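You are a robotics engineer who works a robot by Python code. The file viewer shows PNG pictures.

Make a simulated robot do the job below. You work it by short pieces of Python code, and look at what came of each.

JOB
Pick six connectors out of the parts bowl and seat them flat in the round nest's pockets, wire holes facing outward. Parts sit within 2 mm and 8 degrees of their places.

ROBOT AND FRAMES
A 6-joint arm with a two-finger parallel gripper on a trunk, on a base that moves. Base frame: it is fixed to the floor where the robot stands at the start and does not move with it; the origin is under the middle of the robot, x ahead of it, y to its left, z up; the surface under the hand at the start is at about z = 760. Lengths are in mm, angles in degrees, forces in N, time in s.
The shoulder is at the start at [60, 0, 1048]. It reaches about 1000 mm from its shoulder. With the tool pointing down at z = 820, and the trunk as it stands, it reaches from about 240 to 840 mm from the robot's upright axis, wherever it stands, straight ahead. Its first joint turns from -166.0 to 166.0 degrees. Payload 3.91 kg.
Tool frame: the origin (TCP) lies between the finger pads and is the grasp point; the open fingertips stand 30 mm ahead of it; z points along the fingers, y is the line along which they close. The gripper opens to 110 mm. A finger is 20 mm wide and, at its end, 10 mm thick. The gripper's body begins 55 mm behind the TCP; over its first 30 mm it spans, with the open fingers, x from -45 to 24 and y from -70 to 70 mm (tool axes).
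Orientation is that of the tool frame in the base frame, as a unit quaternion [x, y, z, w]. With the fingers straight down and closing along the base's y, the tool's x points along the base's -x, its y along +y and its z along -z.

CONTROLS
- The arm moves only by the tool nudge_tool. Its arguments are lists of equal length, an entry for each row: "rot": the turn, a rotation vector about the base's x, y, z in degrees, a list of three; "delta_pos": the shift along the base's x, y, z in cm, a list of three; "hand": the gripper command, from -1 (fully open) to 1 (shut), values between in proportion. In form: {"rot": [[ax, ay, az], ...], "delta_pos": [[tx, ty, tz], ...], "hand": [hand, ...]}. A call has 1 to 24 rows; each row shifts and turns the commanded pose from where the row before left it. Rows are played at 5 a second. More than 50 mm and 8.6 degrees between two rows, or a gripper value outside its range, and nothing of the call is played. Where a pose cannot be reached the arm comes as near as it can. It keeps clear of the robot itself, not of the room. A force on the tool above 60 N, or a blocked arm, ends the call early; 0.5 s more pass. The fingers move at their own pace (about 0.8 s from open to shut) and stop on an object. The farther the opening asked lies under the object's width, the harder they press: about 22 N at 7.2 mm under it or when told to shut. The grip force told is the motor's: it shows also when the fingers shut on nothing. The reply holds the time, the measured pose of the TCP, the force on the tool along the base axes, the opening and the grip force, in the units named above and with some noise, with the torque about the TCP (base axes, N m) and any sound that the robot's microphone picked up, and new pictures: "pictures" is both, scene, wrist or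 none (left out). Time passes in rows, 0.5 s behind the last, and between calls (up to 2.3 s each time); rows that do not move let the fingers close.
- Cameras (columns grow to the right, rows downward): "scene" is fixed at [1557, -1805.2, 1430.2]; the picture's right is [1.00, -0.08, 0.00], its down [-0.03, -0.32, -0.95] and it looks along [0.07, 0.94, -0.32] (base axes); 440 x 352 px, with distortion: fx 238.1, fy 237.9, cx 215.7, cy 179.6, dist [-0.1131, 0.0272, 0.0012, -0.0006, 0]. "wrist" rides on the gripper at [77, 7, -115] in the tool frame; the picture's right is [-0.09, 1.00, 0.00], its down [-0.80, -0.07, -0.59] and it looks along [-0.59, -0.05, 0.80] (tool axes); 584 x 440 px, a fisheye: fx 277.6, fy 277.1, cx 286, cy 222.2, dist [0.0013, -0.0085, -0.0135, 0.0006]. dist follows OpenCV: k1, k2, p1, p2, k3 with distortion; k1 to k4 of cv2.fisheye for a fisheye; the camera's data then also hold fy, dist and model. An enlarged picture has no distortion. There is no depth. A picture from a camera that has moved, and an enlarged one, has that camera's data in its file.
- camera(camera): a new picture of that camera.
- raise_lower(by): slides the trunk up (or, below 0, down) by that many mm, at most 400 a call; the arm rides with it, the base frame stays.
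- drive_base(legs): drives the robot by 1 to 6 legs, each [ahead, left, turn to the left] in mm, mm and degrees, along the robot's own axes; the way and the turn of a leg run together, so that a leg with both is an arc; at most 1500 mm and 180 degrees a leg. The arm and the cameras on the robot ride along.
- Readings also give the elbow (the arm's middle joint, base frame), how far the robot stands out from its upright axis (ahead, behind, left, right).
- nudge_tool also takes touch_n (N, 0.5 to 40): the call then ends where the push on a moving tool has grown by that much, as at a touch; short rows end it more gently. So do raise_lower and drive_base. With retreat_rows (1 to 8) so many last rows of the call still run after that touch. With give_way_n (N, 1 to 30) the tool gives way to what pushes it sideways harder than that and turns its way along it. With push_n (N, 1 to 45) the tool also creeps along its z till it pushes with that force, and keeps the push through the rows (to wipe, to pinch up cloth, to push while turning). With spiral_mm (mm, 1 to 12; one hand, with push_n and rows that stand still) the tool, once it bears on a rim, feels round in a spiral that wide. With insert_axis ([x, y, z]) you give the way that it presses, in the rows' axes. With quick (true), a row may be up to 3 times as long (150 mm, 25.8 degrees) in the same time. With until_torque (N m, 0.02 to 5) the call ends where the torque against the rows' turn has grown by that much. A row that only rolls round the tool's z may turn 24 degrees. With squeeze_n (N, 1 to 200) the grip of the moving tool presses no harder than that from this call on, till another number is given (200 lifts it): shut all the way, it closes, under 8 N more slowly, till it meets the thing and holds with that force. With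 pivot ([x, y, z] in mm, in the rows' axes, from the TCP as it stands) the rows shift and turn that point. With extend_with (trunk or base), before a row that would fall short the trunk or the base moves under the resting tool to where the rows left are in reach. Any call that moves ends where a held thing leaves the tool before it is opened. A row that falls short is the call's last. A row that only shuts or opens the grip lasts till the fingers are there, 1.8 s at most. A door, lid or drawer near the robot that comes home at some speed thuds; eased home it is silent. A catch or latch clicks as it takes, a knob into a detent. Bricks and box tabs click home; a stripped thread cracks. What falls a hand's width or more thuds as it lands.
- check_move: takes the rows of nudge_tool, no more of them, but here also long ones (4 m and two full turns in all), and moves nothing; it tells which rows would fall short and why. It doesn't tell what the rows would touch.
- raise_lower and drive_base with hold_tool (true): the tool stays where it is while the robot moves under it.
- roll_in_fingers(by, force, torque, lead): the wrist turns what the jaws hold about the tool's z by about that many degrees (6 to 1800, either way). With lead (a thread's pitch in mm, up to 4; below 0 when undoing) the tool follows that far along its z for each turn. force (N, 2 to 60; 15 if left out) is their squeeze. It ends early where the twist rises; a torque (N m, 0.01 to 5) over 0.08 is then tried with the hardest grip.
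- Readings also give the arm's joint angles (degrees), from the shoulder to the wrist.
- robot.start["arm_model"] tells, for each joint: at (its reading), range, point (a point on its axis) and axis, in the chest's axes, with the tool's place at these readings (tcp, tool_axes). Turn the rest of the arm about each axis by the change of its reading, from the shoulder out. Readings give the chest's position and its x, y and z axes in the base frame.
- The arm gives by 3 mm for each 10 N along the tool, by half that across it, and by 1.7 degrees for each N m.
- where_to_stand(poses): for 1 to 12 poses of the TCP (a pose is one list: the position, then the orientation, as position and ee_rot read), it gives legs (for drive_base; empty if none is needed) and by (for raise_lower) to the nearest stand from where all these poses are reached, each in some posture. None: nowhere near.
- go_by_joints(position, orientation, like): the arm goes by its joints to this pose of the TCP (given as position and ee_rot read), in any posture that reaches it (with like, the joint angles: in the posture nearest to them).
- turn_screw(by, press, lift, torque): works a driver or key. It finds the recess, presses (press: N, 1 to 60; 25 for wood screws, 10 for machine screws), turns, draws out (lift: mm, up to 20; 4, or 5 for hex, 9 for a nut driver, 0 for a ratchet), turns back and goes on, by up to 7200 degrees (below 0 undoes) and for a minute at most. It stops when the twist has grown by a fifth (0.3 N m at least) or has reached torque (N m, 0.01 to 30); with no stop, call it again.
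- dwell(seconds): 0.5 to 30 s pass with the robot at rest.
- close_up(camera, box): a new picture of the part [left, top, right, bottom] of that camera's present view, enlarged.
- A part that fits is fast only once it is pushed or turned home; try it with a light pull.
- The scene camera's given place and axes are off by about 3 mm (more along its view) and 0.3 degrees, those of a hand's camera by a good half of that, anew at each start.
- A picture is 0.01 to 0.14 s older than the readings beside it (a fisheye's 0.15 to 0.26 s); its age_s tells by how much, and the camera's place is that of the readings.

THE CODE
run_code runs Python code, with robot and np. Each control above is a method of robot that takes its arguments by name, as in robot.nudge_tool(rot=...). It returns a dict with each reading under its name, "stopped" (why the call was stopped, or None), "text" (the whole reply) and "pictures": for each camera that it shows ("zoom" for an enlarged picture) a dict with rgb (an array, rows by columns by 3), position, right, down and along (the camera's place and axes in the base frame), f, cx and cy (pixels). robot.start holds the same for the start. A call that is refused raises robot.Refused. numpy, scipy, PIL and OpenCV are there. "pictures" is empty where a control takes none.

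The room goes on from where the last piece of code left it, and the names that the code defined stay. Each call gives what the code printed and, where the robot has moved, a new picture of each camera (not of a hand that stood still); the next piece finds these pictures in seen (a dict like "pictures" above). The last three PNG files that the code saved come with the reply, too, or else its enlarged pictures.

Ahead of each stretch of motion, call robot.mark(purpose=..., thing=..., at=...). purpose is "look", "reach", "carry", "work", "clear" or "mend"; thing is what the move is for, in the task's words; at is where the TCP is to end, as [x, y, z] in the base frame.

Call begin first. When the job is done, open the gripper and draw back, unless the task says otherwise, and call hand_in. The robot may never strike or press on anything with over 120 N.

Request:
begin()

```text
The code runs in /workdir/runs/start0.
t: 0.0
position: [474.0, 540.4, 999.0]
ee_rot: [0.0, 1.0, -0.001, -0.001]
wrist_force: [0.3, 0.1, -0.4]
moment: [0.01, 0.0, 0.0]
finger_gap: 110.3
grasp_force: 0.1
joint angles: [-57.9, 56.7, 0.0, 44.8, 0.0, 78.5, 57.9]
elbow: [238.1, 283.0, 1325.7]
trunk travel left (down, up): [-463.0, 77.0]
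robot x, y, heading: [0.4, 1.0, -0.1]
stands out: [524.0, 280.0, 624.0, 280.0]
chest position: [1.3, 2.0, 1048.3]
chest axes: [[1.0, 0.0, -0.0009], [0.0, 1.0, -0.0021], [0.0009, 0.0021, 1.0]]
at 0 s; pictures: scene, wrist
```

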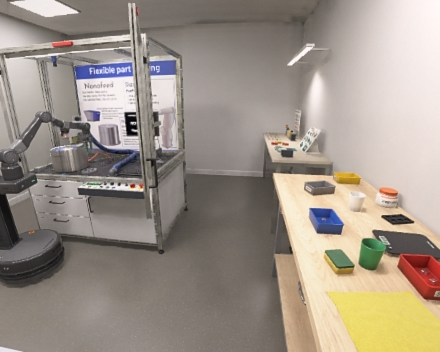

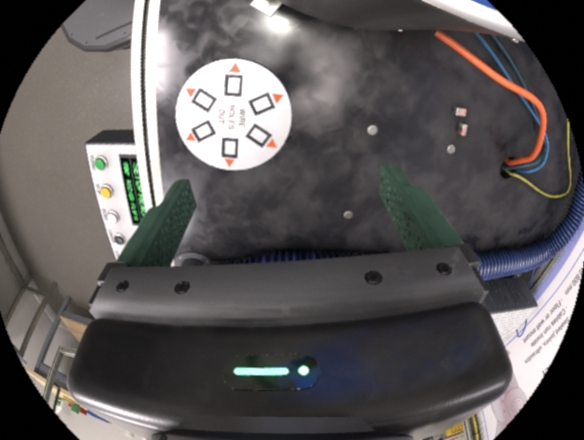

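```python
import numpy as np, cv2
from PIL import Image
print(robot.start.keys())
for k,v in robot.start.items():
    if k not in('pictures','text'): print(k,v)
for c,p in robot.start['pictures'].items():
    print(c,{k:(v if k!='rgb' else v.shape) for k,v in p.items()})
r=robot.close_up(camera='scene',box=[0,90,160,220])
r2=robot.close_up(camera='scene',box=[35,115,115,185])
r3=robot.close_up(camera='wrist',box=[165,45,305,185])
print({k:(v if k!='rgb' else v.shape) for k,v in r3['pictures']['zoom'].items()})
```

```text
dict_keys(['stopped', 'text', 't', 'position', 'ee_rot', 'wrist_force', 'moment', 'finger_gap', 'grasp_force', 'joint angles', 'elbow', 'trunk travel left (down, up)', 'robot x, y, heading', 'stands out', 'chest position', 'chest axes', 'pictures', 'arm_model'])
stopped None
t 0.0
position [474.0, 540.4, 999.0]
ee_rot [0.0, 1.0, -0.001, -0.001]
wrist_force [0.3, 0.1, -0.4]
moment [0.01, 0.0, 0.0]
finger_gap 110.3
grasp_force 0.1
joint angles [-57.9, 56.7, 0.0, 44.8, 0.0, 78.5, 57.9]
elbow [238.1, 283.0, 1325.7]
trunk travel left (down, up) [-463.0, 77.0]
robot x, y, heading [0.4, 1.0, -0.1]
stands out [524.0, 280.0, 624.0, 280.0]
chest position [1.3, 2.0, 1048.3]
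chest axes [[1.0, 0.0, -0.0009], [0.0, 1.0, -0.0021], [0.0009, 0.0021, 1.0]]
arm_model {'at': [-57.93, 56.66, 0.0, 44.8, 0.03, 78.49, 57.92], 'range': [[-164.0, 164.0], [-84.0, 118.0], [0.0, 0.0], [2.0, 152.0], [-164.0, 164.0], [-115.0, 115.0], [-172.0, 172.0]], 'point': [[59.3, -1.8, -179.8], [59.1, -2.2, 0.2], [116.3, 89.0, 71.3], [235.0, 278.4, 279.0], [289.7, 365.8, 207.3], [472.3, 534.6, 159.2], [472.4, 534.8, 89.2]], 'axis': [[0.0009, 0.0021, -1.0], [-0.8474, 0.531, 0.0004], [0.0, 0.0, 0.0], [-0.8474, 0.531, 0.0004], [0.5206, 0.8309, -0.1965], [-0.8473, 0.5311, 0.0009], [0.0009, 0.0031, -1.0]], 'slides': [False, False, False, False, False, False, False], 'tcp': [472.5, 535.2, -45.8], 'tool_axes': [[-1.0, 0.0, -0.0009], [0.0, 1.0, 0.0031], [0.0009, 0.0031, -1.0]]}
scene {'position': array([ 1557. , -1805.2,  1430.2]), 'right': array([ 0.9969, -0.0781,  0.    ]), 'down': array([-0.0252, -0.3217, -0.9465]), 'along': array([ 0.074 ,  0.9436, -0.3227]), 'f': 238.1, 'cx': 215.7, 'cy': 179.6, 'fy': 237.9, 'dist': array([-0.1131,  0.0272,  0.0012, -0.0006,  0.    ]), 'model': 'radial', 'age_s': 0.045, 'rgb': (352, 440, 3)}
wrist {'position': array([ 398.6,  547.6, 1113.7]), 'right': array([ 0.0878,  0.9961, -0.0011]), 'down': array([ 0.8022, -0.07  ,  0.593 ]), 'along': array([ 0.5906, -0.0529, -0.8052]), 'f': 277.6, 'cx': 286.0, 'cy': 222.2, 'fy': 277.1, 'dist': array([ 0.0013, -0.0085, -0.0135,  0.0006]), 'model': 'fisheye', 'age_s': 0.252, 'rgb': (440, 584, 3)}
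{'position': array([ 398.6,  547.6, 1113.7]), 'right': array([ 0.0878,  0.9961, -0.0011]), 'down': array([ 0.8022, -0.07  ,  0.593 ]), 'along': array([ 0.5906, -0.0529, -0.8052]), 'f': 860.6, 'cx': 496.1, 'cy': 700.2, 'age_s': 0.252, 'rgb': (584, 584, 3)}
at 0 s; pictures: 002_zoom.png, 003_zoom.png, 004_zoom.png
```

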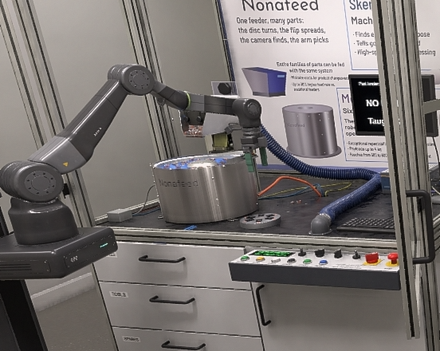

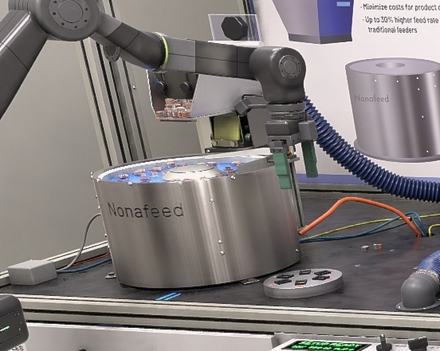

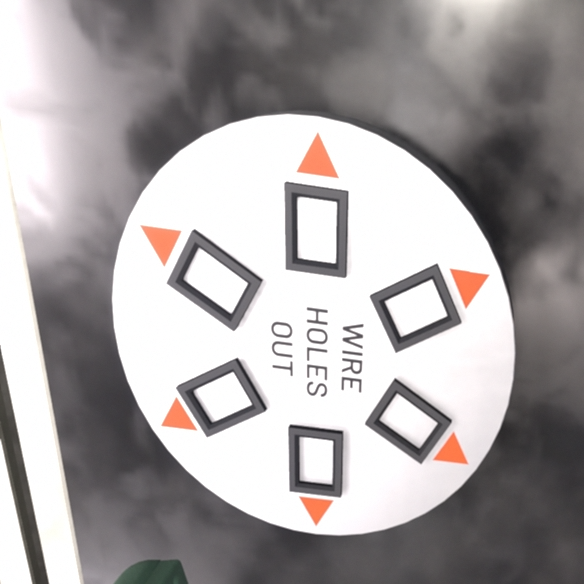

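```python
Z0=r3['pictures']['zoom']
def zoom(cam,box,save=None,scale=1):
    p=robot.close_up(camera=cam,box=box)['pictures']['zoom']
    if save:
        im=Image.fromarray(p['rgb'])
        if scale!=1: im=im.resize((int(im.width*scale),int(im.height*scale)),Image.BICUBIC)
        im.save(save)
    return p
S1=zoom('scene',[45,135,100,179],'a.png',2.5)
W1=zoom('wrist',[430,85,500,155],'b.png',1.5)
W2=zoom('wrist',[200,0,520,120],'c.png',2)
for p in (S1,W1,W2): print({k:(v if k!='rgb' else v.shape) for k,v in p.items()})
```

```text
{'position': array([ 1557. , -1805.2,  1430.2]), 'right': array([ 0.9969, -0.0781,  0.    ]), 'down': array([-0.0252, -0.3217, -0.9465]), 'along': array([ 0.074 ,  0.9436, -0.3227]), 'f': 1673.4, 'cx': 1274.5, 'cy': 345.0, 'age_s': 0.045, 'rgb': (351, 440, 3)}
{'position': array([ 398.6,  547.6, 1113.7]), 'right': array([ 0.0878,  0.9961, -0.0011]), 'down': array([ 0.8022, -0.07  ,  0.593 ]), 'along': array([ 0.5906, -0.0529, -0.8052]), 'f': 1080.5, 'cx': -631.7, 'cy': 829.9, 'age_s': 0.252, 'rgb': (584, 584, 3)}
{'position': array([ 398.6,  547.6, 1113.7]), 'right': array([ 0.0878,  0.9961, -0.0011]), 'down': array([ 0.8022, -0.07  ,  0.593 ]), 'along': array([ 0.5906, -0.0529, -0.8052]), 'f': 227.3, 'cx': 96.4, 'cy': 487.2, 'age_s': 0.252, 'rgb': (584, 584, 3)}
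at 0 s; pictures: a.png, b.png, c.png
```

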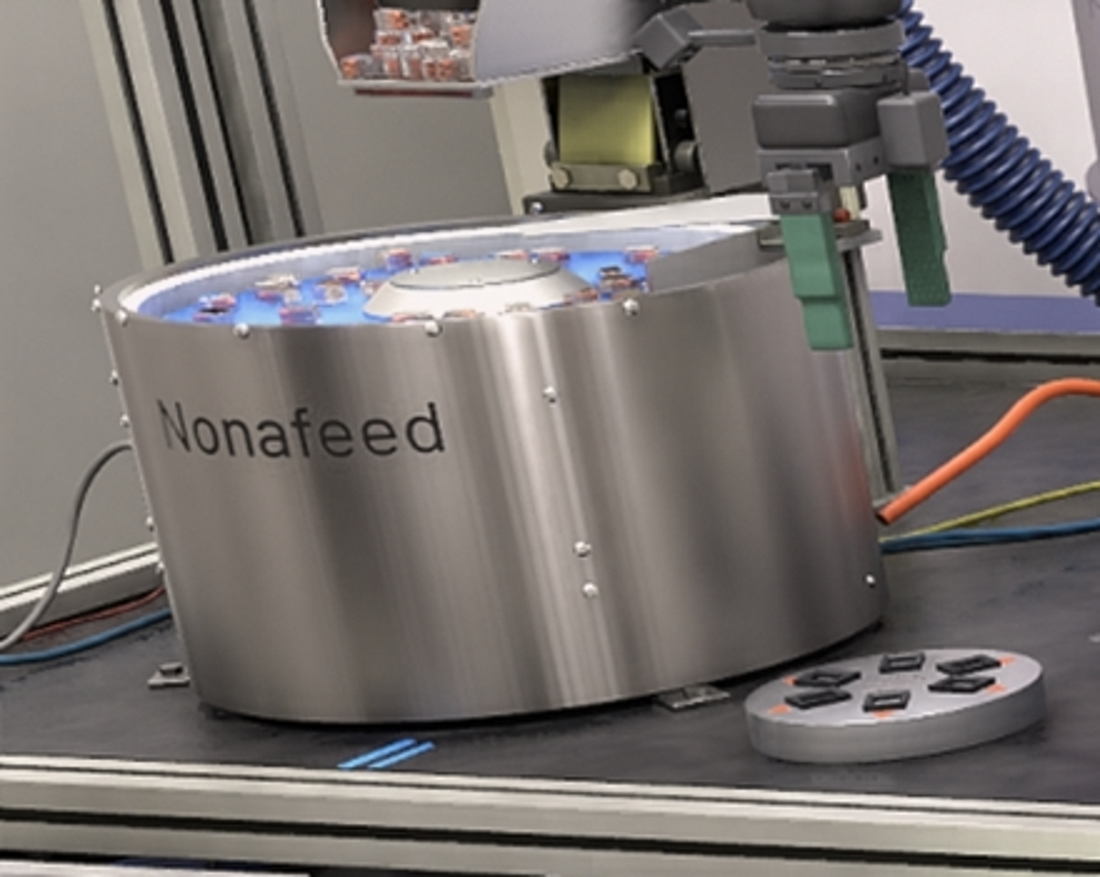

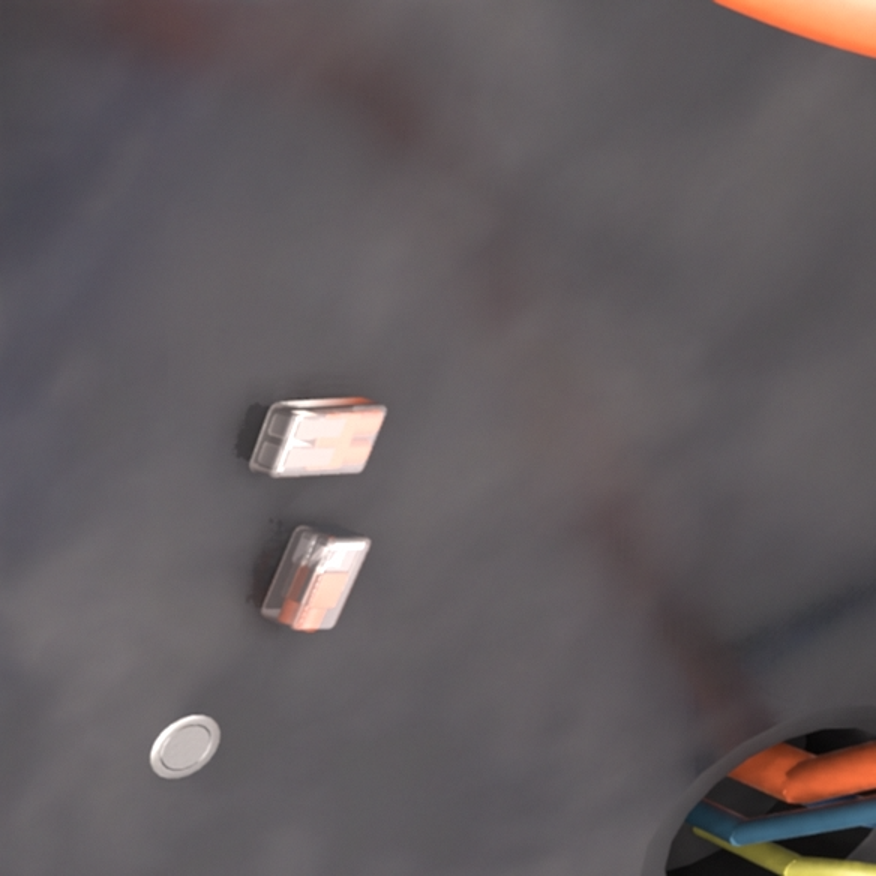

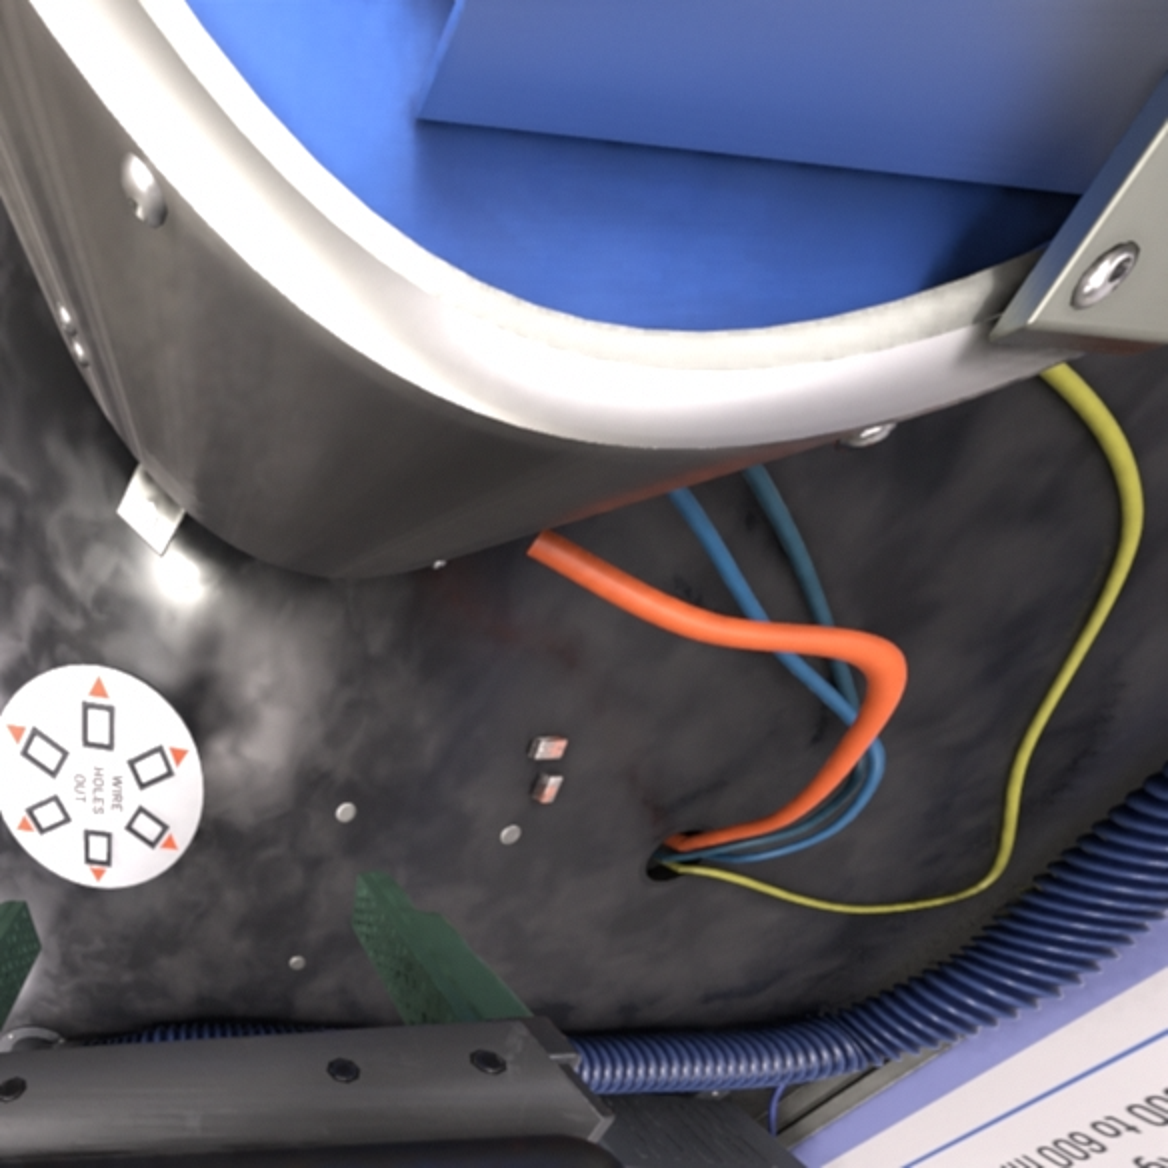

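```python
from scipy.spatial.transform import Rotation as Rot
from scipy.optimize import least_squares
def ray(p,u,v):
    if p.get('model')=='fisheye':
        K=np.array([[p['f'],0,p['cx']],[0,p['fy'],p['cy']],[0,0,1]])
        x,y=cv2.fisheye.undistortPoints(np.array([[[u,v]]],float),K,np.array(p['dist']))[0,0]
    elif p.get('model')=='radial':
        K=np.array([[p['f'],0,p['cx']],[0,p['fy'],p['cy']],[0,0,1]])
        x,y=cv2.undistortPoints(np.array([[[u,v]]],float),K,np.array(p['dist']))[0,0]
    else:
        x=(u-p['cx'])/p['f']; y=(v-p['cy'])/p['f']
    d=p['right']*x+p['down']*y+p['along']
    return np.array(p['position'],float),d/np.linalg.norm(d)
def hit(p,u,v,z):
    o,d=ray(p,u,v); return o+d*(z-o[2])/d[2]
def proj(p,P):
    P=np.atleast_2d(np.array(P,float))-p['position']
    C=np.stack([P@p['right'],P@p['down'],P@p['along']],1)
    if p.get('model')=='fisheye':
        r=np.hypot(C[:,0],C[:,1]); th=np.arctan2(r,C[:,2]); k=p['dist']
        td=th*(1+k[0]*th**2+k[1]*th**4+k[2]*th**6+k[3]*th**8)
        return np.stack([p['cx']+p['f']*td*C[:,0]/r,p['cy']+p['fy']*td*C[:,1]/r],1)
    if p.get('model')=='radial':
        K=np.array([[p['f'],0,p['cx']],[0,p['fy'],p['cy']],[0,0,1]])
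        return cv2.projectPoints(C,np.zeros(3),np.zeros(3),K,np.array(p['dist']))[0][:,0]
    return np.stack([p['cx']+p['f']*C[:,0]/C[:,2],p['cy']+p['f']*C[:,1]/C[:,2]],1)
def tri(rays):
    A=np.zeros((3,3));b=np.zeros(3)
    for o,d in rays:
        M=np.eye(3)-np.outer(d,d);A+=M;b+=M@o
    X=np.linalg.solve(A,b)
    return X,[np.linalg.norm(np.cross(X-o,d)) for o,d in rays]
np.set_printoptions(precision=2,suppress=True)
w=[(316,229),(416,307),(408,420),(316,461),(222,397),(215,279)]
s=[(826,678),(901,661),(968,663),(961,683),(886,699),(818,697)]
for a,b in zip(w,s):
    print(tri([ray(Z0,*a),ray(S1,b[0]/2.5,b[1]/2.5)]))
# bowl: screw on rim
print('screw',tri([ray(W2,143/2,188/2),ray(S1,630/2.5,306/2.5)]))
print('screw low',tri([ray(W2,438/2,564/2),ray(S1,870/2.5,580/2.5)]))
for z in (950,960,970,980):
    pts=[hit(W2,u/2,v/2,z) for u,v in [(30,0),(200,212),(400,380),(640,447),(850,425),(1000,385)]]+[hit(S1,u/2.5,v/2.5,z) for u,v in [(103,297),(240,323),(430,322),(630,298),(200,261),(400,230)]]
    pts=np.array(pts)
    f=least_squares(lambda q:np.hypot(pts[:,0]-q[0],pts[:,1]-q[1])-q[2],[250,600,180])
    print(z,f.x,f.fun)
S2=zoom('scene',[30,100,110,164],'a.png',2.5)
S3=zoom('scene',[0,20,200,180],'b.png',2.5)
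W3=zoom('wrist',[100,0,484,20],'c.png',2)
print({k:(v if k!='rgb' else v.shape) for k,v in W3.items()})
```

```text
(array([439.77, 484.57, 787.62]), [np.float64(3.0905170085773808), np.float64(3.0905170085775446)])
(array([466.8 , 514.52, 787.73]), [np.float64(3.0700456882780967), np.float64(3.070045688277993)])
(array([506.17, 505.83, 787.88]), [np.float64(3.1777886746319477), np.float64(3.177788674631989)])
(array([518.59, 467.34, 787.58]), [np.float64(2.6993407876103364), np.float64(2.6993407876104745)])
(array([491.35, 437.91, 788.08]), [np.float64(3.073274871573334), np.float64(3.0732748715731613)])
(array([451.97, 446.67, 787.77]), [np.float64(3.315474275995579), np.float64(3.3154742759958618)])
screw (array([344.63, 545.89, 983.79]), [np.float64(3.217579708188782), np.float64(3.2175797081886373)])
screw low (array([380.29, 680.42, 791.76]), [np.float64(2.7345362837919516), np.float64(2.7345362837919684)])
950 [-1252156.59 -1950367.86  2318428.62] [-98.06 -62.28 -11.88  46.53  87.05 110.03 -93.53 -98.6  -45.54  51.46
  -2.62 117.45]
960 [189.6  793.36 219.4 ] [ 72.77  59.89  40.39  12.19 -11.64 -26.08  13.08 -31.41 -52.72 -85.52
  13.41  -4.34]
970 [194.26 736.37 195.47] [ 45.62  37.01  24.53   6.54  -8.11 -16.28   8.54 -24.35 -31.09 -48.87
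   8.61  -2.15]
980 [204.36 683.29 176.17] [ 17.51  13.43   8.44   1.3   -3.92  -5.92   6.18 -13.77  -8.42 -16.54
   3.89  -2.18]
{'position': array([ 398.6,  547.6, 1113.7]), 'right': array([ 0.09,  1.  , -0.  ]), 'down': array([ 0.8 , -0.07,  0.59]), 'along': array([ 0.59, -0.05, -0.81]), 'f': 230.0, 'cx': 273.8, 'cy': 493.0, 'age_s': 0.252, 'rgb': (584, 584, 3)}
at 0 s; pictures: a.png, b.png, c.png
```

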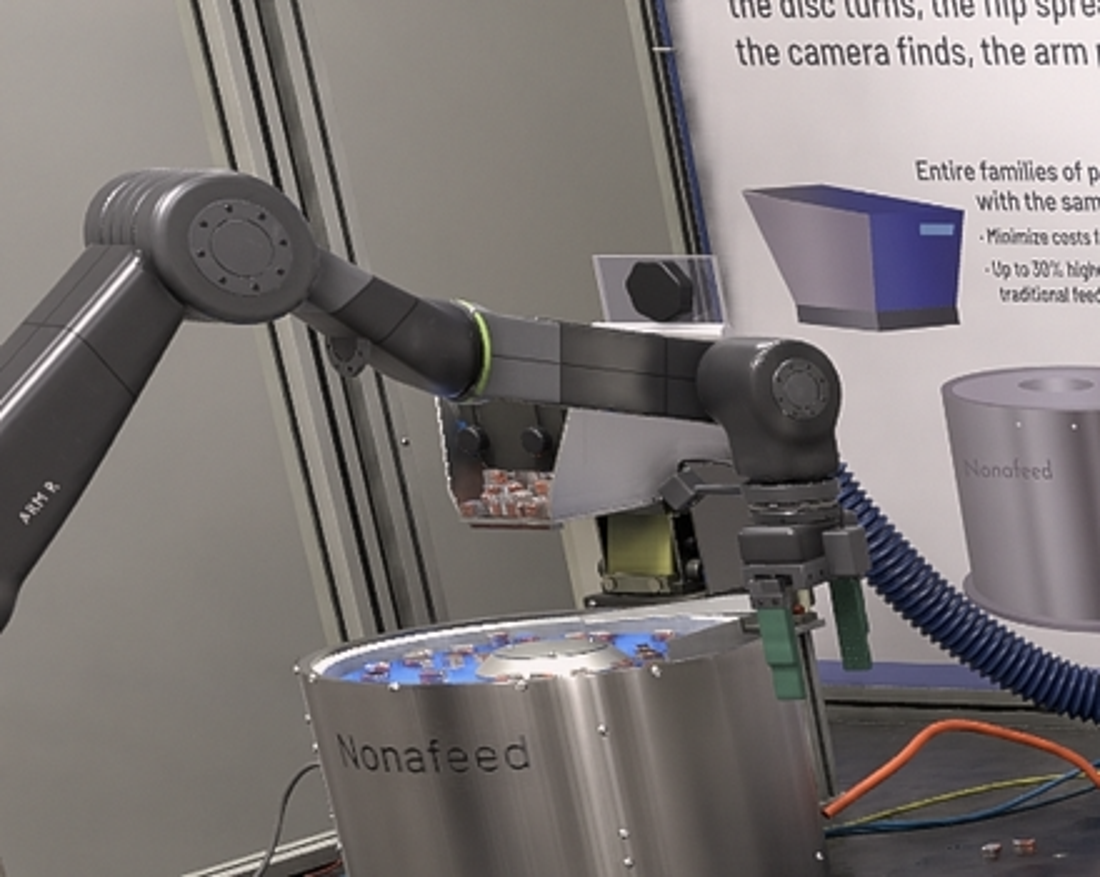

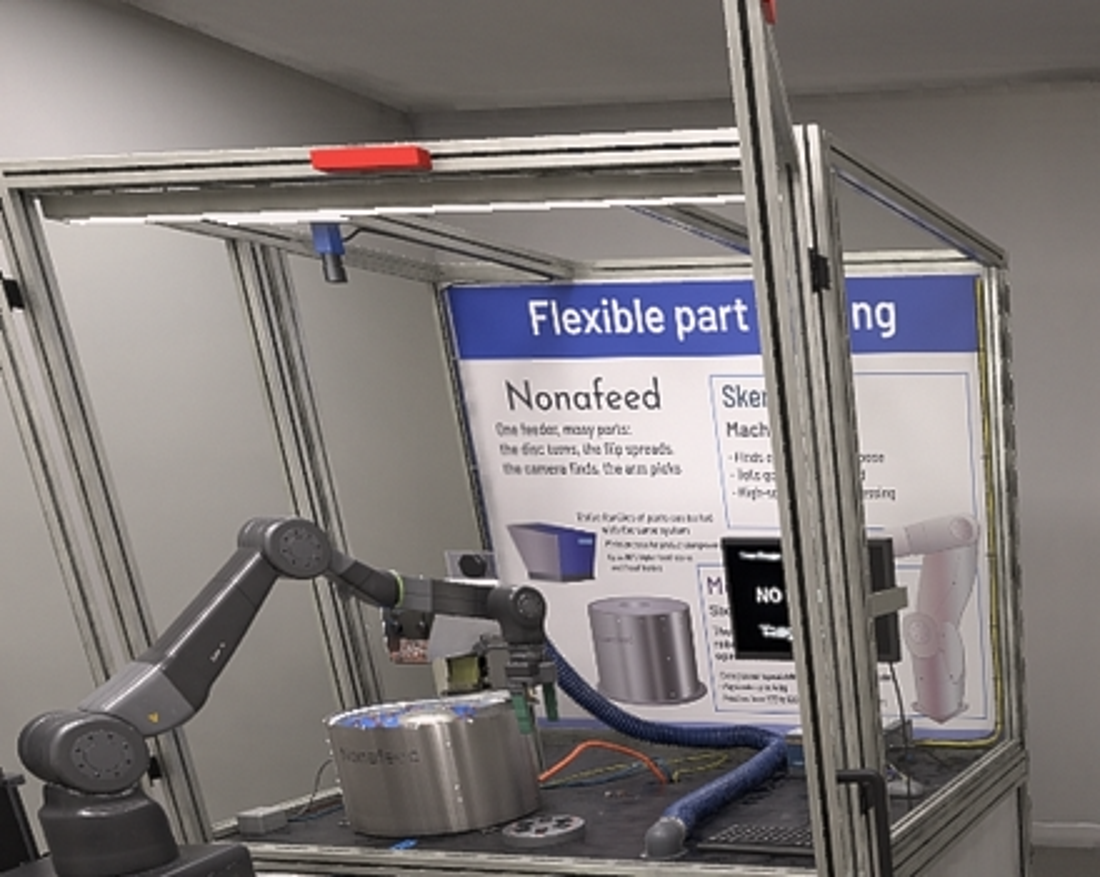

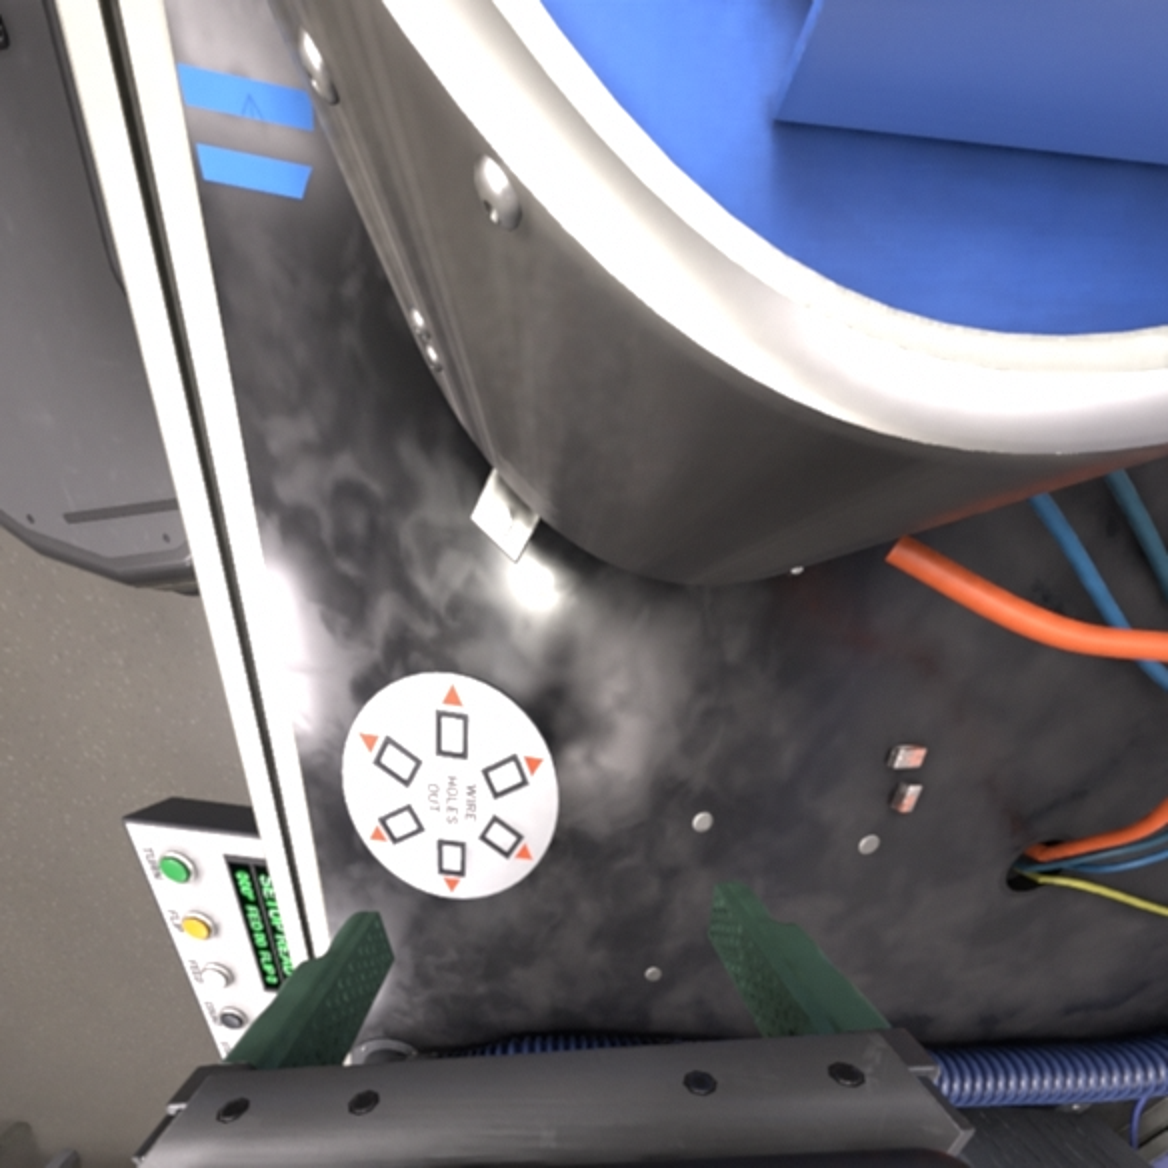

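```python
for z in (984,987,990,993):
    pts=[hit(W2,u/2,v/2,z) for u,v in [(30,0),(200,212),(400,380),(640,447),(850,425),(1000,385)]]+[hit(S1,u/2.5,v/2.5,z) for u,v in [(103,297),(240,323),(430,322),(630,298),(200,261),(400,230)]]
    pts=np.array(pts)
    f=least_squares(lambda q:np.hypot(pts[:,0]-q[0],pts[:,1]-q[1])-q[2],[250,600,180])
    print(z,f.x,f.fun)
for u,v in [(215,305),(275,288),(297,313),(340,277),(398,258),(415,318),(460,314),(517,308),(612,280),(645,255),(330,295)]:
    print(hit(S1,u/2.5,v/2.5,968))
for u,v in [(345,88),(490,90)]:
    o,d=ray(S1,u/2.5,v/2.5)
    for y in (650,700,750,800): print(o+d*(y-o[1])/d[1])
# camera housing
for u,v in [(634,40),(660,70),(690,10),(755,100),(945,130)]:
    o,d=ray(S1,u/2.5,v/2.5); print('cam',o+d*(547-o[1])/d[1])
zoom('scene',[118,105,162,140],'a.png',2)
zoom('scene',[75,165,150,215],'b.png',2.5)
zoom('wrist',[70,135,180,255],'c.png',1.5)
```

```text
984 [209.4  662.36 169.5 ] [ 5.93  3.92  2.31 -0.11 -1.42 -1.01  5.36 -9.39  0.12 -5.06  1.88 -2.55]
987 [213.49 646.63 164.91] [-2.86 -3.16 -2.04 -0.75  0.9   3.08  4.68 -6.25  6.12  2.92  0.29 -2.93]
990 [217.85 630.82 160.69] [-11.71 -10.12  -6.07  -0.94   3.66   7.55   3.86  -3.38  11.67  10.29
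  -1.41  -3.39]
993 [222.47 614.8  156.88] [-20.57 -16.89  -9.68  -0.6    6.91  12.44   2.83  -0.9   16.62  16.94
  -3.22  -3.87]
[ 74.07 644.76 968.  ]
[ 79.01 694.11 968.  ]
[133.02 617.41 968.  ]
[ 97.47 725.91 968.  ]
[ 98.37 785.37 968.  ]
[206.16 597.68 968.  ]
[225.02 607.39 968.  ]
[247.76 622.58 968.  ]
[259.54 704.06 968.  ]
[239.92 783.93 968.  ]
[122.13 670.01 968.  ]
[ 166.02  650.   1087.39]
[ 137.69  700.   1080.41]
[ 109.36  750.   1073.43]
[  81.03  800.   1066.45]
[ 242.75  650.   1085.41]
[ 215.98  700.   1078.38]
[ 189.22  750.   1071.36]
[ 162.45  800.   1064.34]
cam [ 376.48  547.   1125.47]
cam [ 386.8   547.   1109.48]
cam [ 408.02  547.   1140.95]
cam [ 432.66  547.   1092.99]
cam [ 528.16  547.   1075.77]
at 0 s; pictures: a.png, b.png, c.png
```

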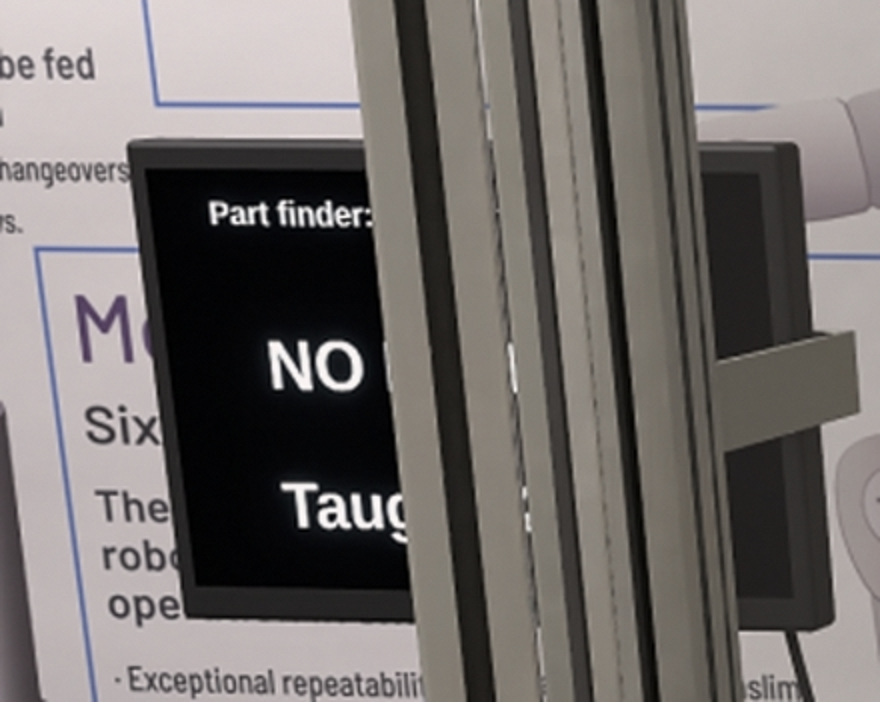

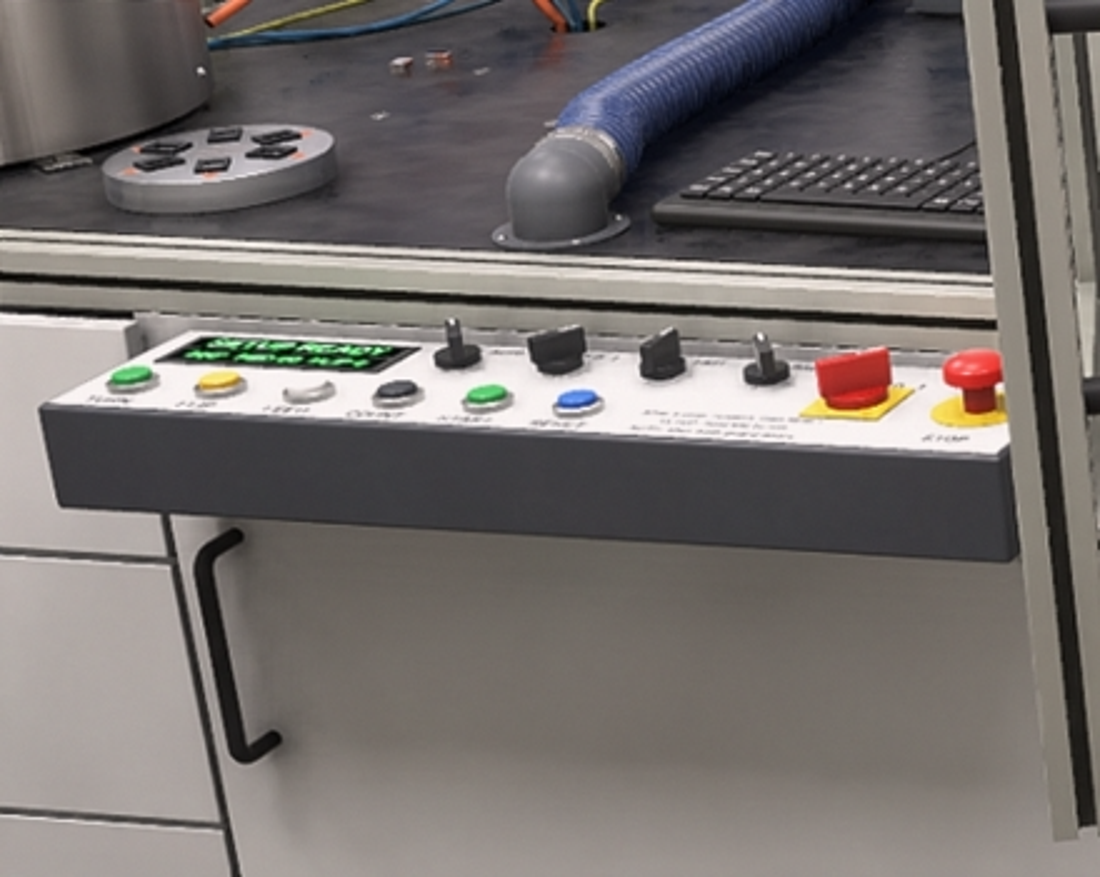

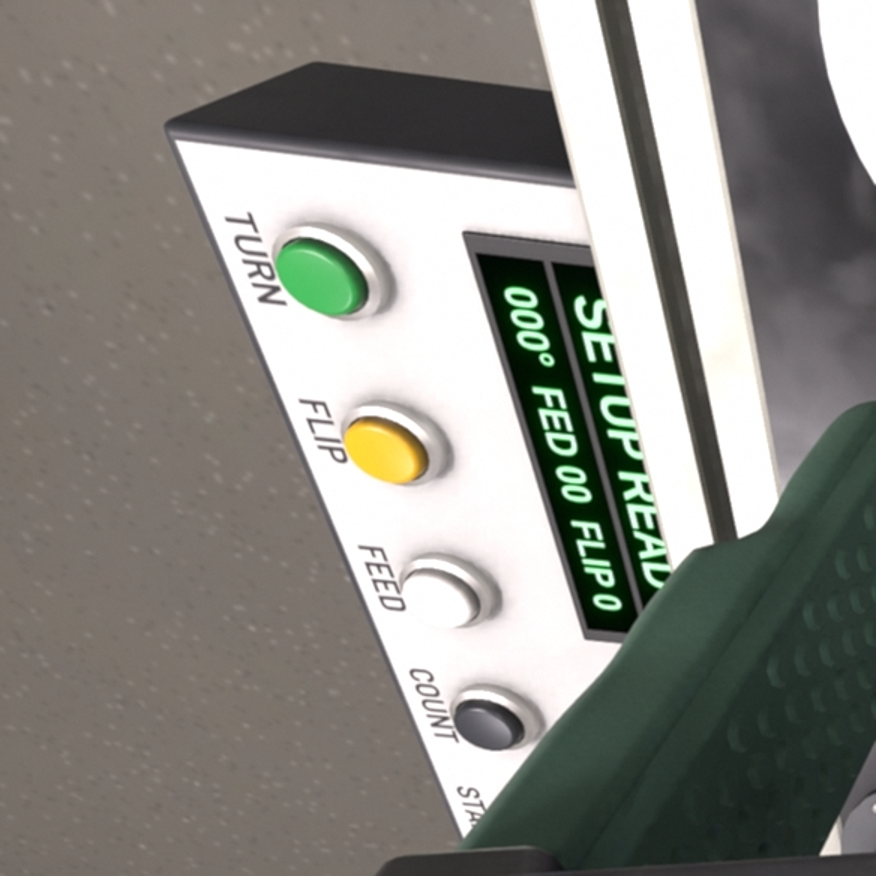

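```python
import pickle
def ortho(p,c,z,half,res=0.1,yaw=0):
    n=int(2*half/res); g=(np.arange(n)+0.5)*res-half
    X,Y=np.meshgrid(g,-g); a=np.radians(yaw)
    P=np.stack([c[0]+X.ravel()*np.cos(a)-Y.ravel()*np.sin(a),c[1]+X.ravel()*np.sin(a)+Y.ravel()*np.cos(a),np.full(n*n,z)],1)
    uv=proj(p,P).astype(np.float32)
    return cv2.remap(p['rgb'],uv[:,0].reshape(n,n),uv[:,1].reshape(n,n),cv2.INTER_CUBIC)
def zoom_at(wp,P,half=48):
    u,v=proj(wp,P)[0]
    b=[int(round(u-half)),int(round(v-half)),int(round(u+half)),int(round(v+half))]
    if b[1]<0:
        h=max(4,int(v)); b[1]=0; b[3]=2*h
    return robot.close_up(camera='wrist',box=b)['pictures']['zoom']
rc=robot.camera(camera='wrist'); print(rc['text'])
WP0=rc['pictures']['wrist']
pk0=[hit(Z0,*a,787) for a in w]
PZ0=[zoom_at(WP0,P,24) for P in pk0]
print([p['f'] for p in PZ0],[p['position'] for p in PZ0])
im=np.vstack([np.hstack([p['rgb'] for p in PZ0[:3]]),np.hstack([p['rgb'] for p in PZ0[3:]])])
Image.fromarray(im).save('a.png')
Image.fromarray(ortho(Z0,np.mean(pk0,0),787,75,0.15)).save('b.png')
print(np.array(pk0),np.mean(pk0,0))
F0a=zoom('wrist',[120,165,220,265]);F0b=zoom('wrist',[365,155,465,255])
Image.fromarray(np.hstack([F0a['rgb'],F0b['rgb']])).save('c.png')
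```

```text
taken
[2178.6, 2178.6, 2178.6, 2178.6, 2178.6, 2178.6] [array([ 398.6,  547.6, 1113.7]), array([ 398.6,  547.6, 1113.7]), array([ 398.6,  547.6, 1113.7]), array([ 398.6,  547.6, 1113.7]), array([ 398.6,  547.6, 1113.7]), array([ 398.6,  547.6, 1113.7])]
[[437.06 483.1  787.  ]
 [464.15 513.1  787.  ]
 [503.48 504.37 787.  ]
 [516.26 466.11 787.  ]
 [488.84 436.26 787.  ]
 [449.11 444.97 787.  ]] [476.48 474.65 787.  ]
at 0 s; pictures: a.png, b.png, c.png
```

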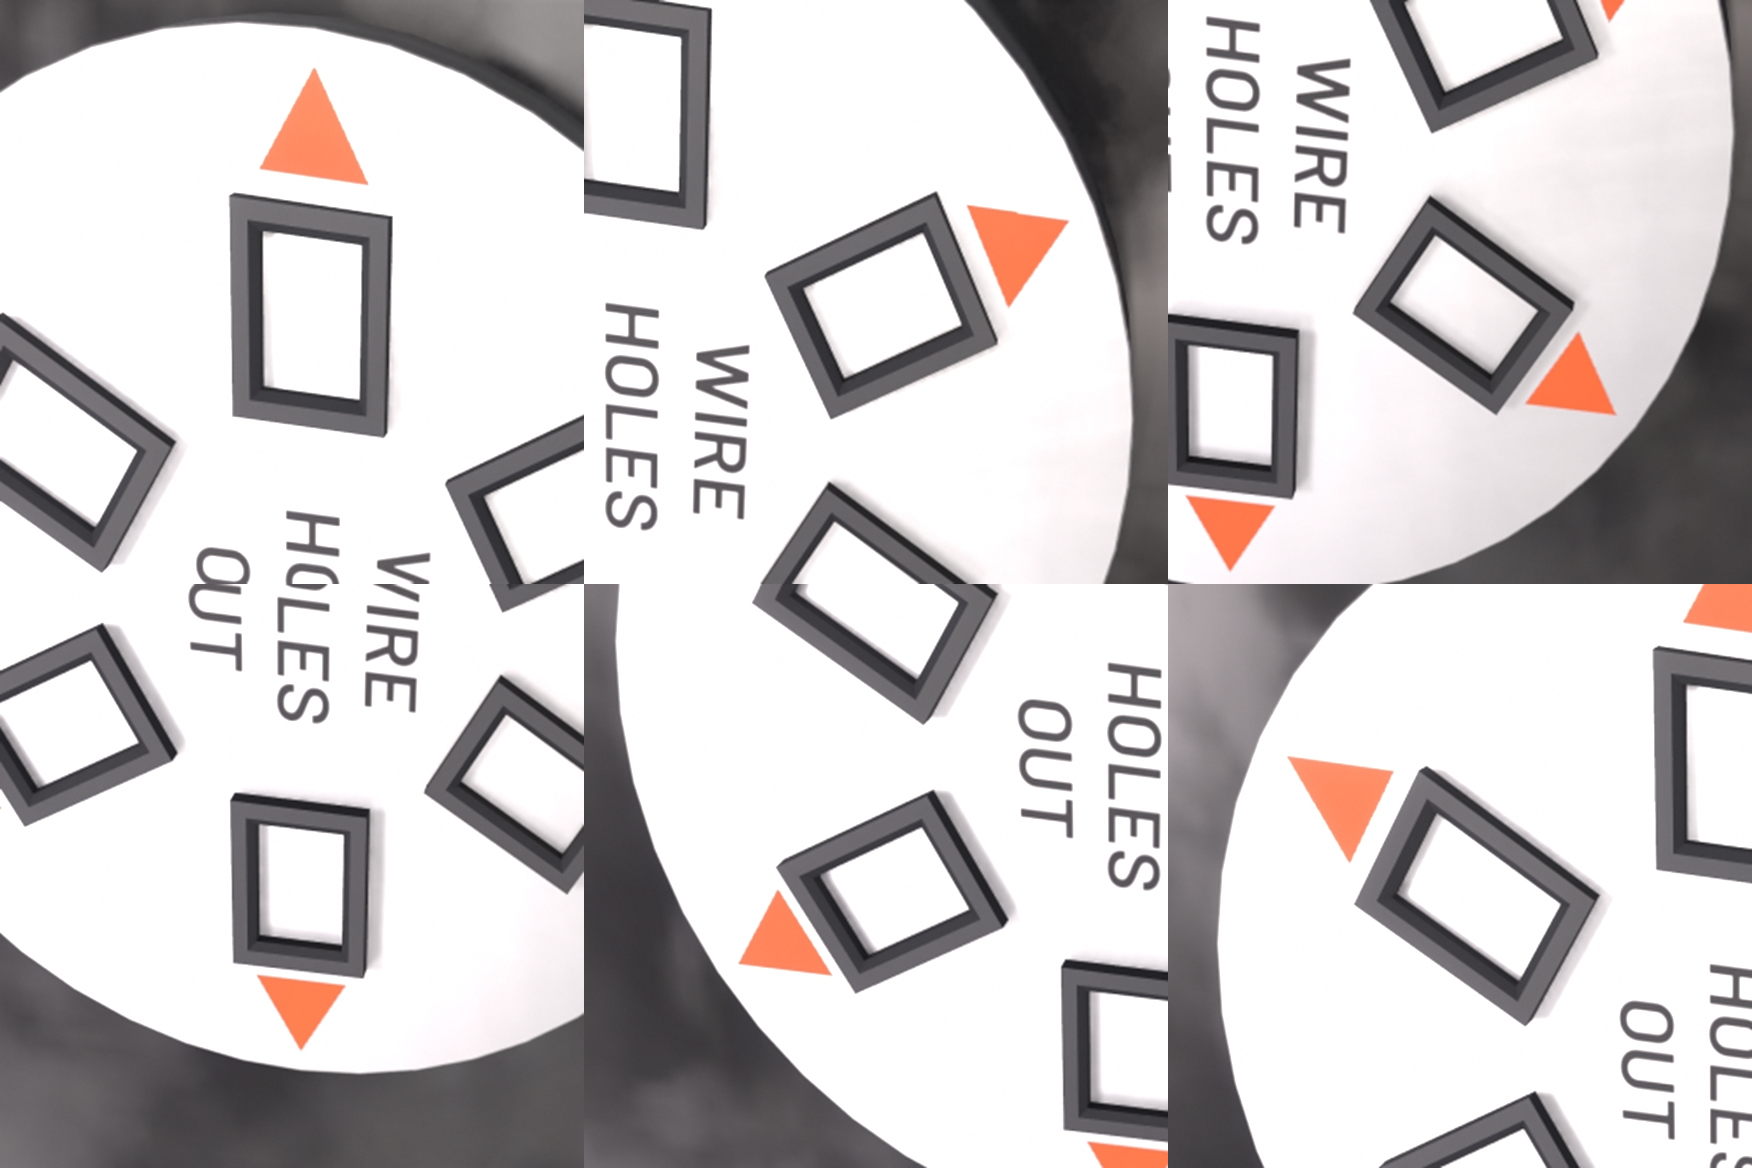

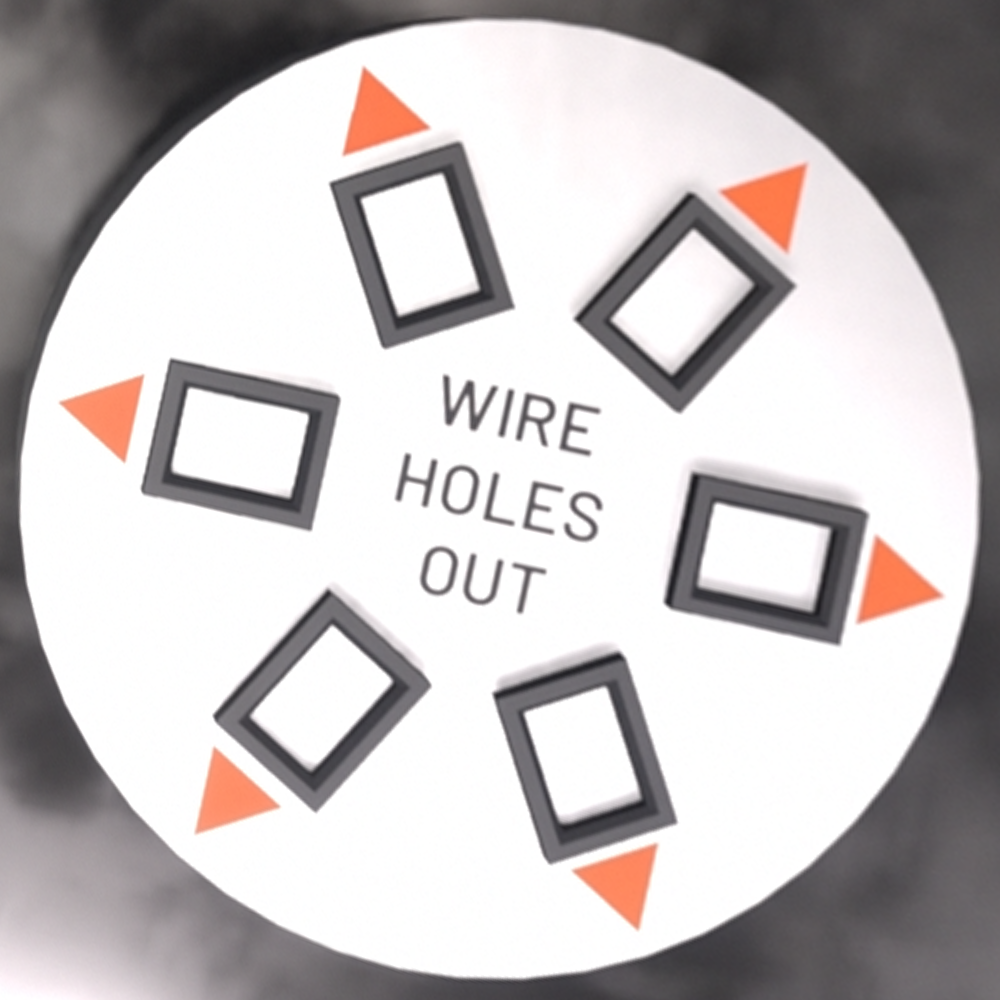

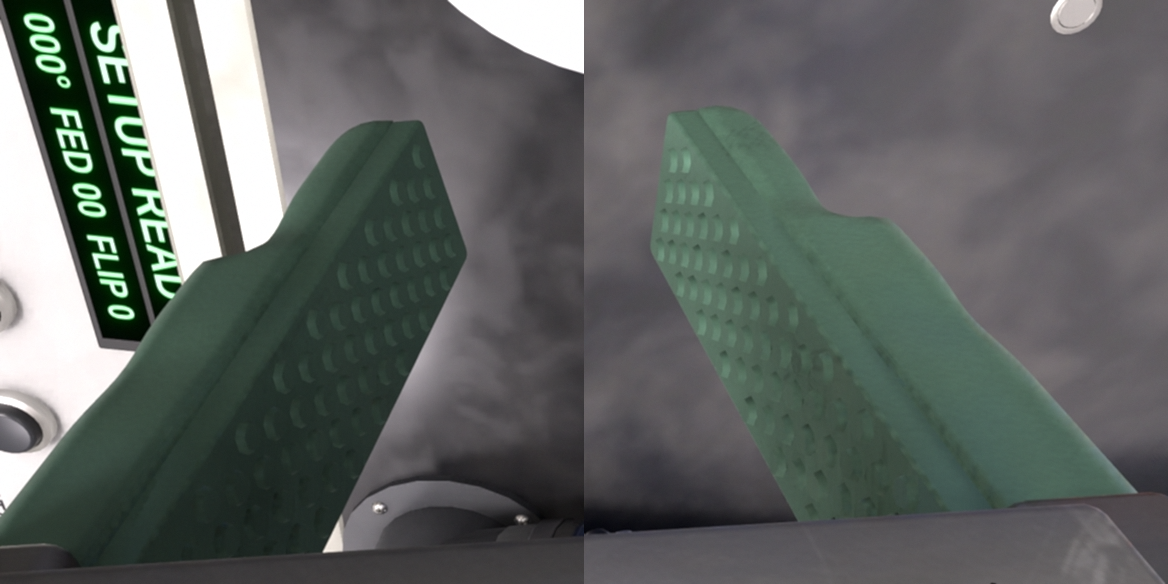

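```python
from scipy.interpolate import PchipInterpolator
R0=Rot.from_quat([0,1,0,0])
def Rz(a): return Rot.from_euler('z',a,degrees=True)
def Ryaw(a): return Rz(a)*R0
def hand_of(gap): return float(np.clip(1-2*gap/110,-1,1))
ST=dict(p=np.array(robot.start['position'],float),yaw=0.0,hand=-1.0,last=robot.start)
def bez(C,t):
    C=[np.array(c,float) for c in C]
    while len(C)>1: C=[a*(1-t)+b*t for a,b in zip(C[:-1],C[1:])]
    return C[0]
def plan(ctrl,yaw,gap=None,vmax=42,wmax=8.2,ywin=(0,1),gwin=(0,1),nmin=2):
    C=[ST['p']]+[np.array(c,float) for c in ctrl]
    T=np.linspace(0,1,401); P=np.array([bez(C,t) for t in T])
    s=np.clip((T-ywin[0])/(ywin[1]-ywin[0]),0,1); s=s*s*(3-2*s)
    Y=ST['yaw']+(yaw-ST['yaw'])*s
    cost=np.r_[0,np.cumsum(((np.linalg.norm(np.diff(P,axis=0),axis=1)/vmax)**4+(np.abs(np.diff(Y))/wmax)**4)**.25+1e-9)]
    n=nmin
    while True:
        wv=np.minimum(1,np.minimum(np.arange(1,n+1),np.arange(n,0,-1))/2.6)
        if wv.sum()>=cost[-1]: break
        n+=1
    t=np.interp(np.r_[0,np.cumsum(wv)]/wv.sum()*cost[-1],cost,T)
    Pp=np.array([bez(C,x) for x in t]); Yy=np.interp(t,T,Y)
    h1=ST['hand'] if gap is None else hand_of(gap)
    H=[h1 if x>=gwin[0] else ST['hand'] for x in t[1:]]
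    return Pp,Yy,H
def rows(pl):
    Pp,Yy,H=pl
    return dict(delta_pos=(np.diff(Pp,axis=0)/10).tolist(),rot=[[0,0,float(a)] for a in np.diff(Yy)],hand=[float(h) for h in H])
def yaw_of(r,near=None):
    M=(Rot.from_quat(r['ee_rot'])*R0.inv()).as_matrix(); a=np.degrees(np.arctan2(M[1,0],M[0,0]))
    near=ST['yaw'] if near is None else near
    return near+(a-near+180)%360-180
def rep(r):
    z=Rot.from_quat(r['ee_rot']).apply([0,0,1])
    print('t',r['t'],'pos',r['position'],'cmd',ST['p'],'yaw %.2f/%.2f'%(yaw_of(r),ST['yaw']),'tilt',np.degrees(z[:2]),'F',r['wrist_force'],'gap',r['finger_gap'],'gf',r['grasp_force'],'stop',r['stopped'],'J',r['joint angles'])
def go(pl,**kw):
    R=rows(pl); n=len(R['hand']); k=int(np.ceil(n/24)); ed=np.linspace(0,n,k+1).round().astype(int)
    for a,b in zip(ed[:-1],ed[1:]):
        r=robot.nudge_tool(**{q:v[a:b] for q,v in R.items()},**kw)
        ST['last']=r; ST['hand']=R['hand'][b-1]
        if r['stopped']:
            ST['p']=np.array(r['position'],float); ST['yaw']=yaw_of(r,pl[1][b]); print(r['text']); rep(r); return r
        ST['p']=pl[0][b].copy(); ST['yaw']=float(pl[1][b])
    rep(r)
    if 'sound' in r['text'] or 'short' in r['text']: print(r['text'])
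    return r
pl=plan([[470,530,1075],[350,520,1075],[205,570,1070]],65,gap=28,ywin=(0.1,1),gwin=(0,1))
print(np.c_[pl[0],pl[1]])
print(robot.check_move(**rows(pl))['text'])
```

```text
[[ 474.    540.4   999.      0.  ]
 [ 471.31  538.16 1014.43    0.  ]
 [ 455.73  534.26 1038.65    3.08]
 [ 434.77  532.34 1052.27   10.82]
 [ 414.55  531.92 1059.73   18.72]
 [ 393.7   532.48 1064.63   26.62]
 [ 371.47  534.   1067.97   34.49]
 [ 347.13  536.61 1070.18   42.27]
 [ 319.62  540.69 1071.45   49.87]
 [ 287.52  546.89 1071.83   56.94]
 [ 250.27  556.02 1071.34   62.5 ]
 [ 220.05  564.99 1070.5    64.72]
 [ 205.    570.   1070.     65.  ]]
every row is in reach
at 0 s; pictures: scene, wrist
```

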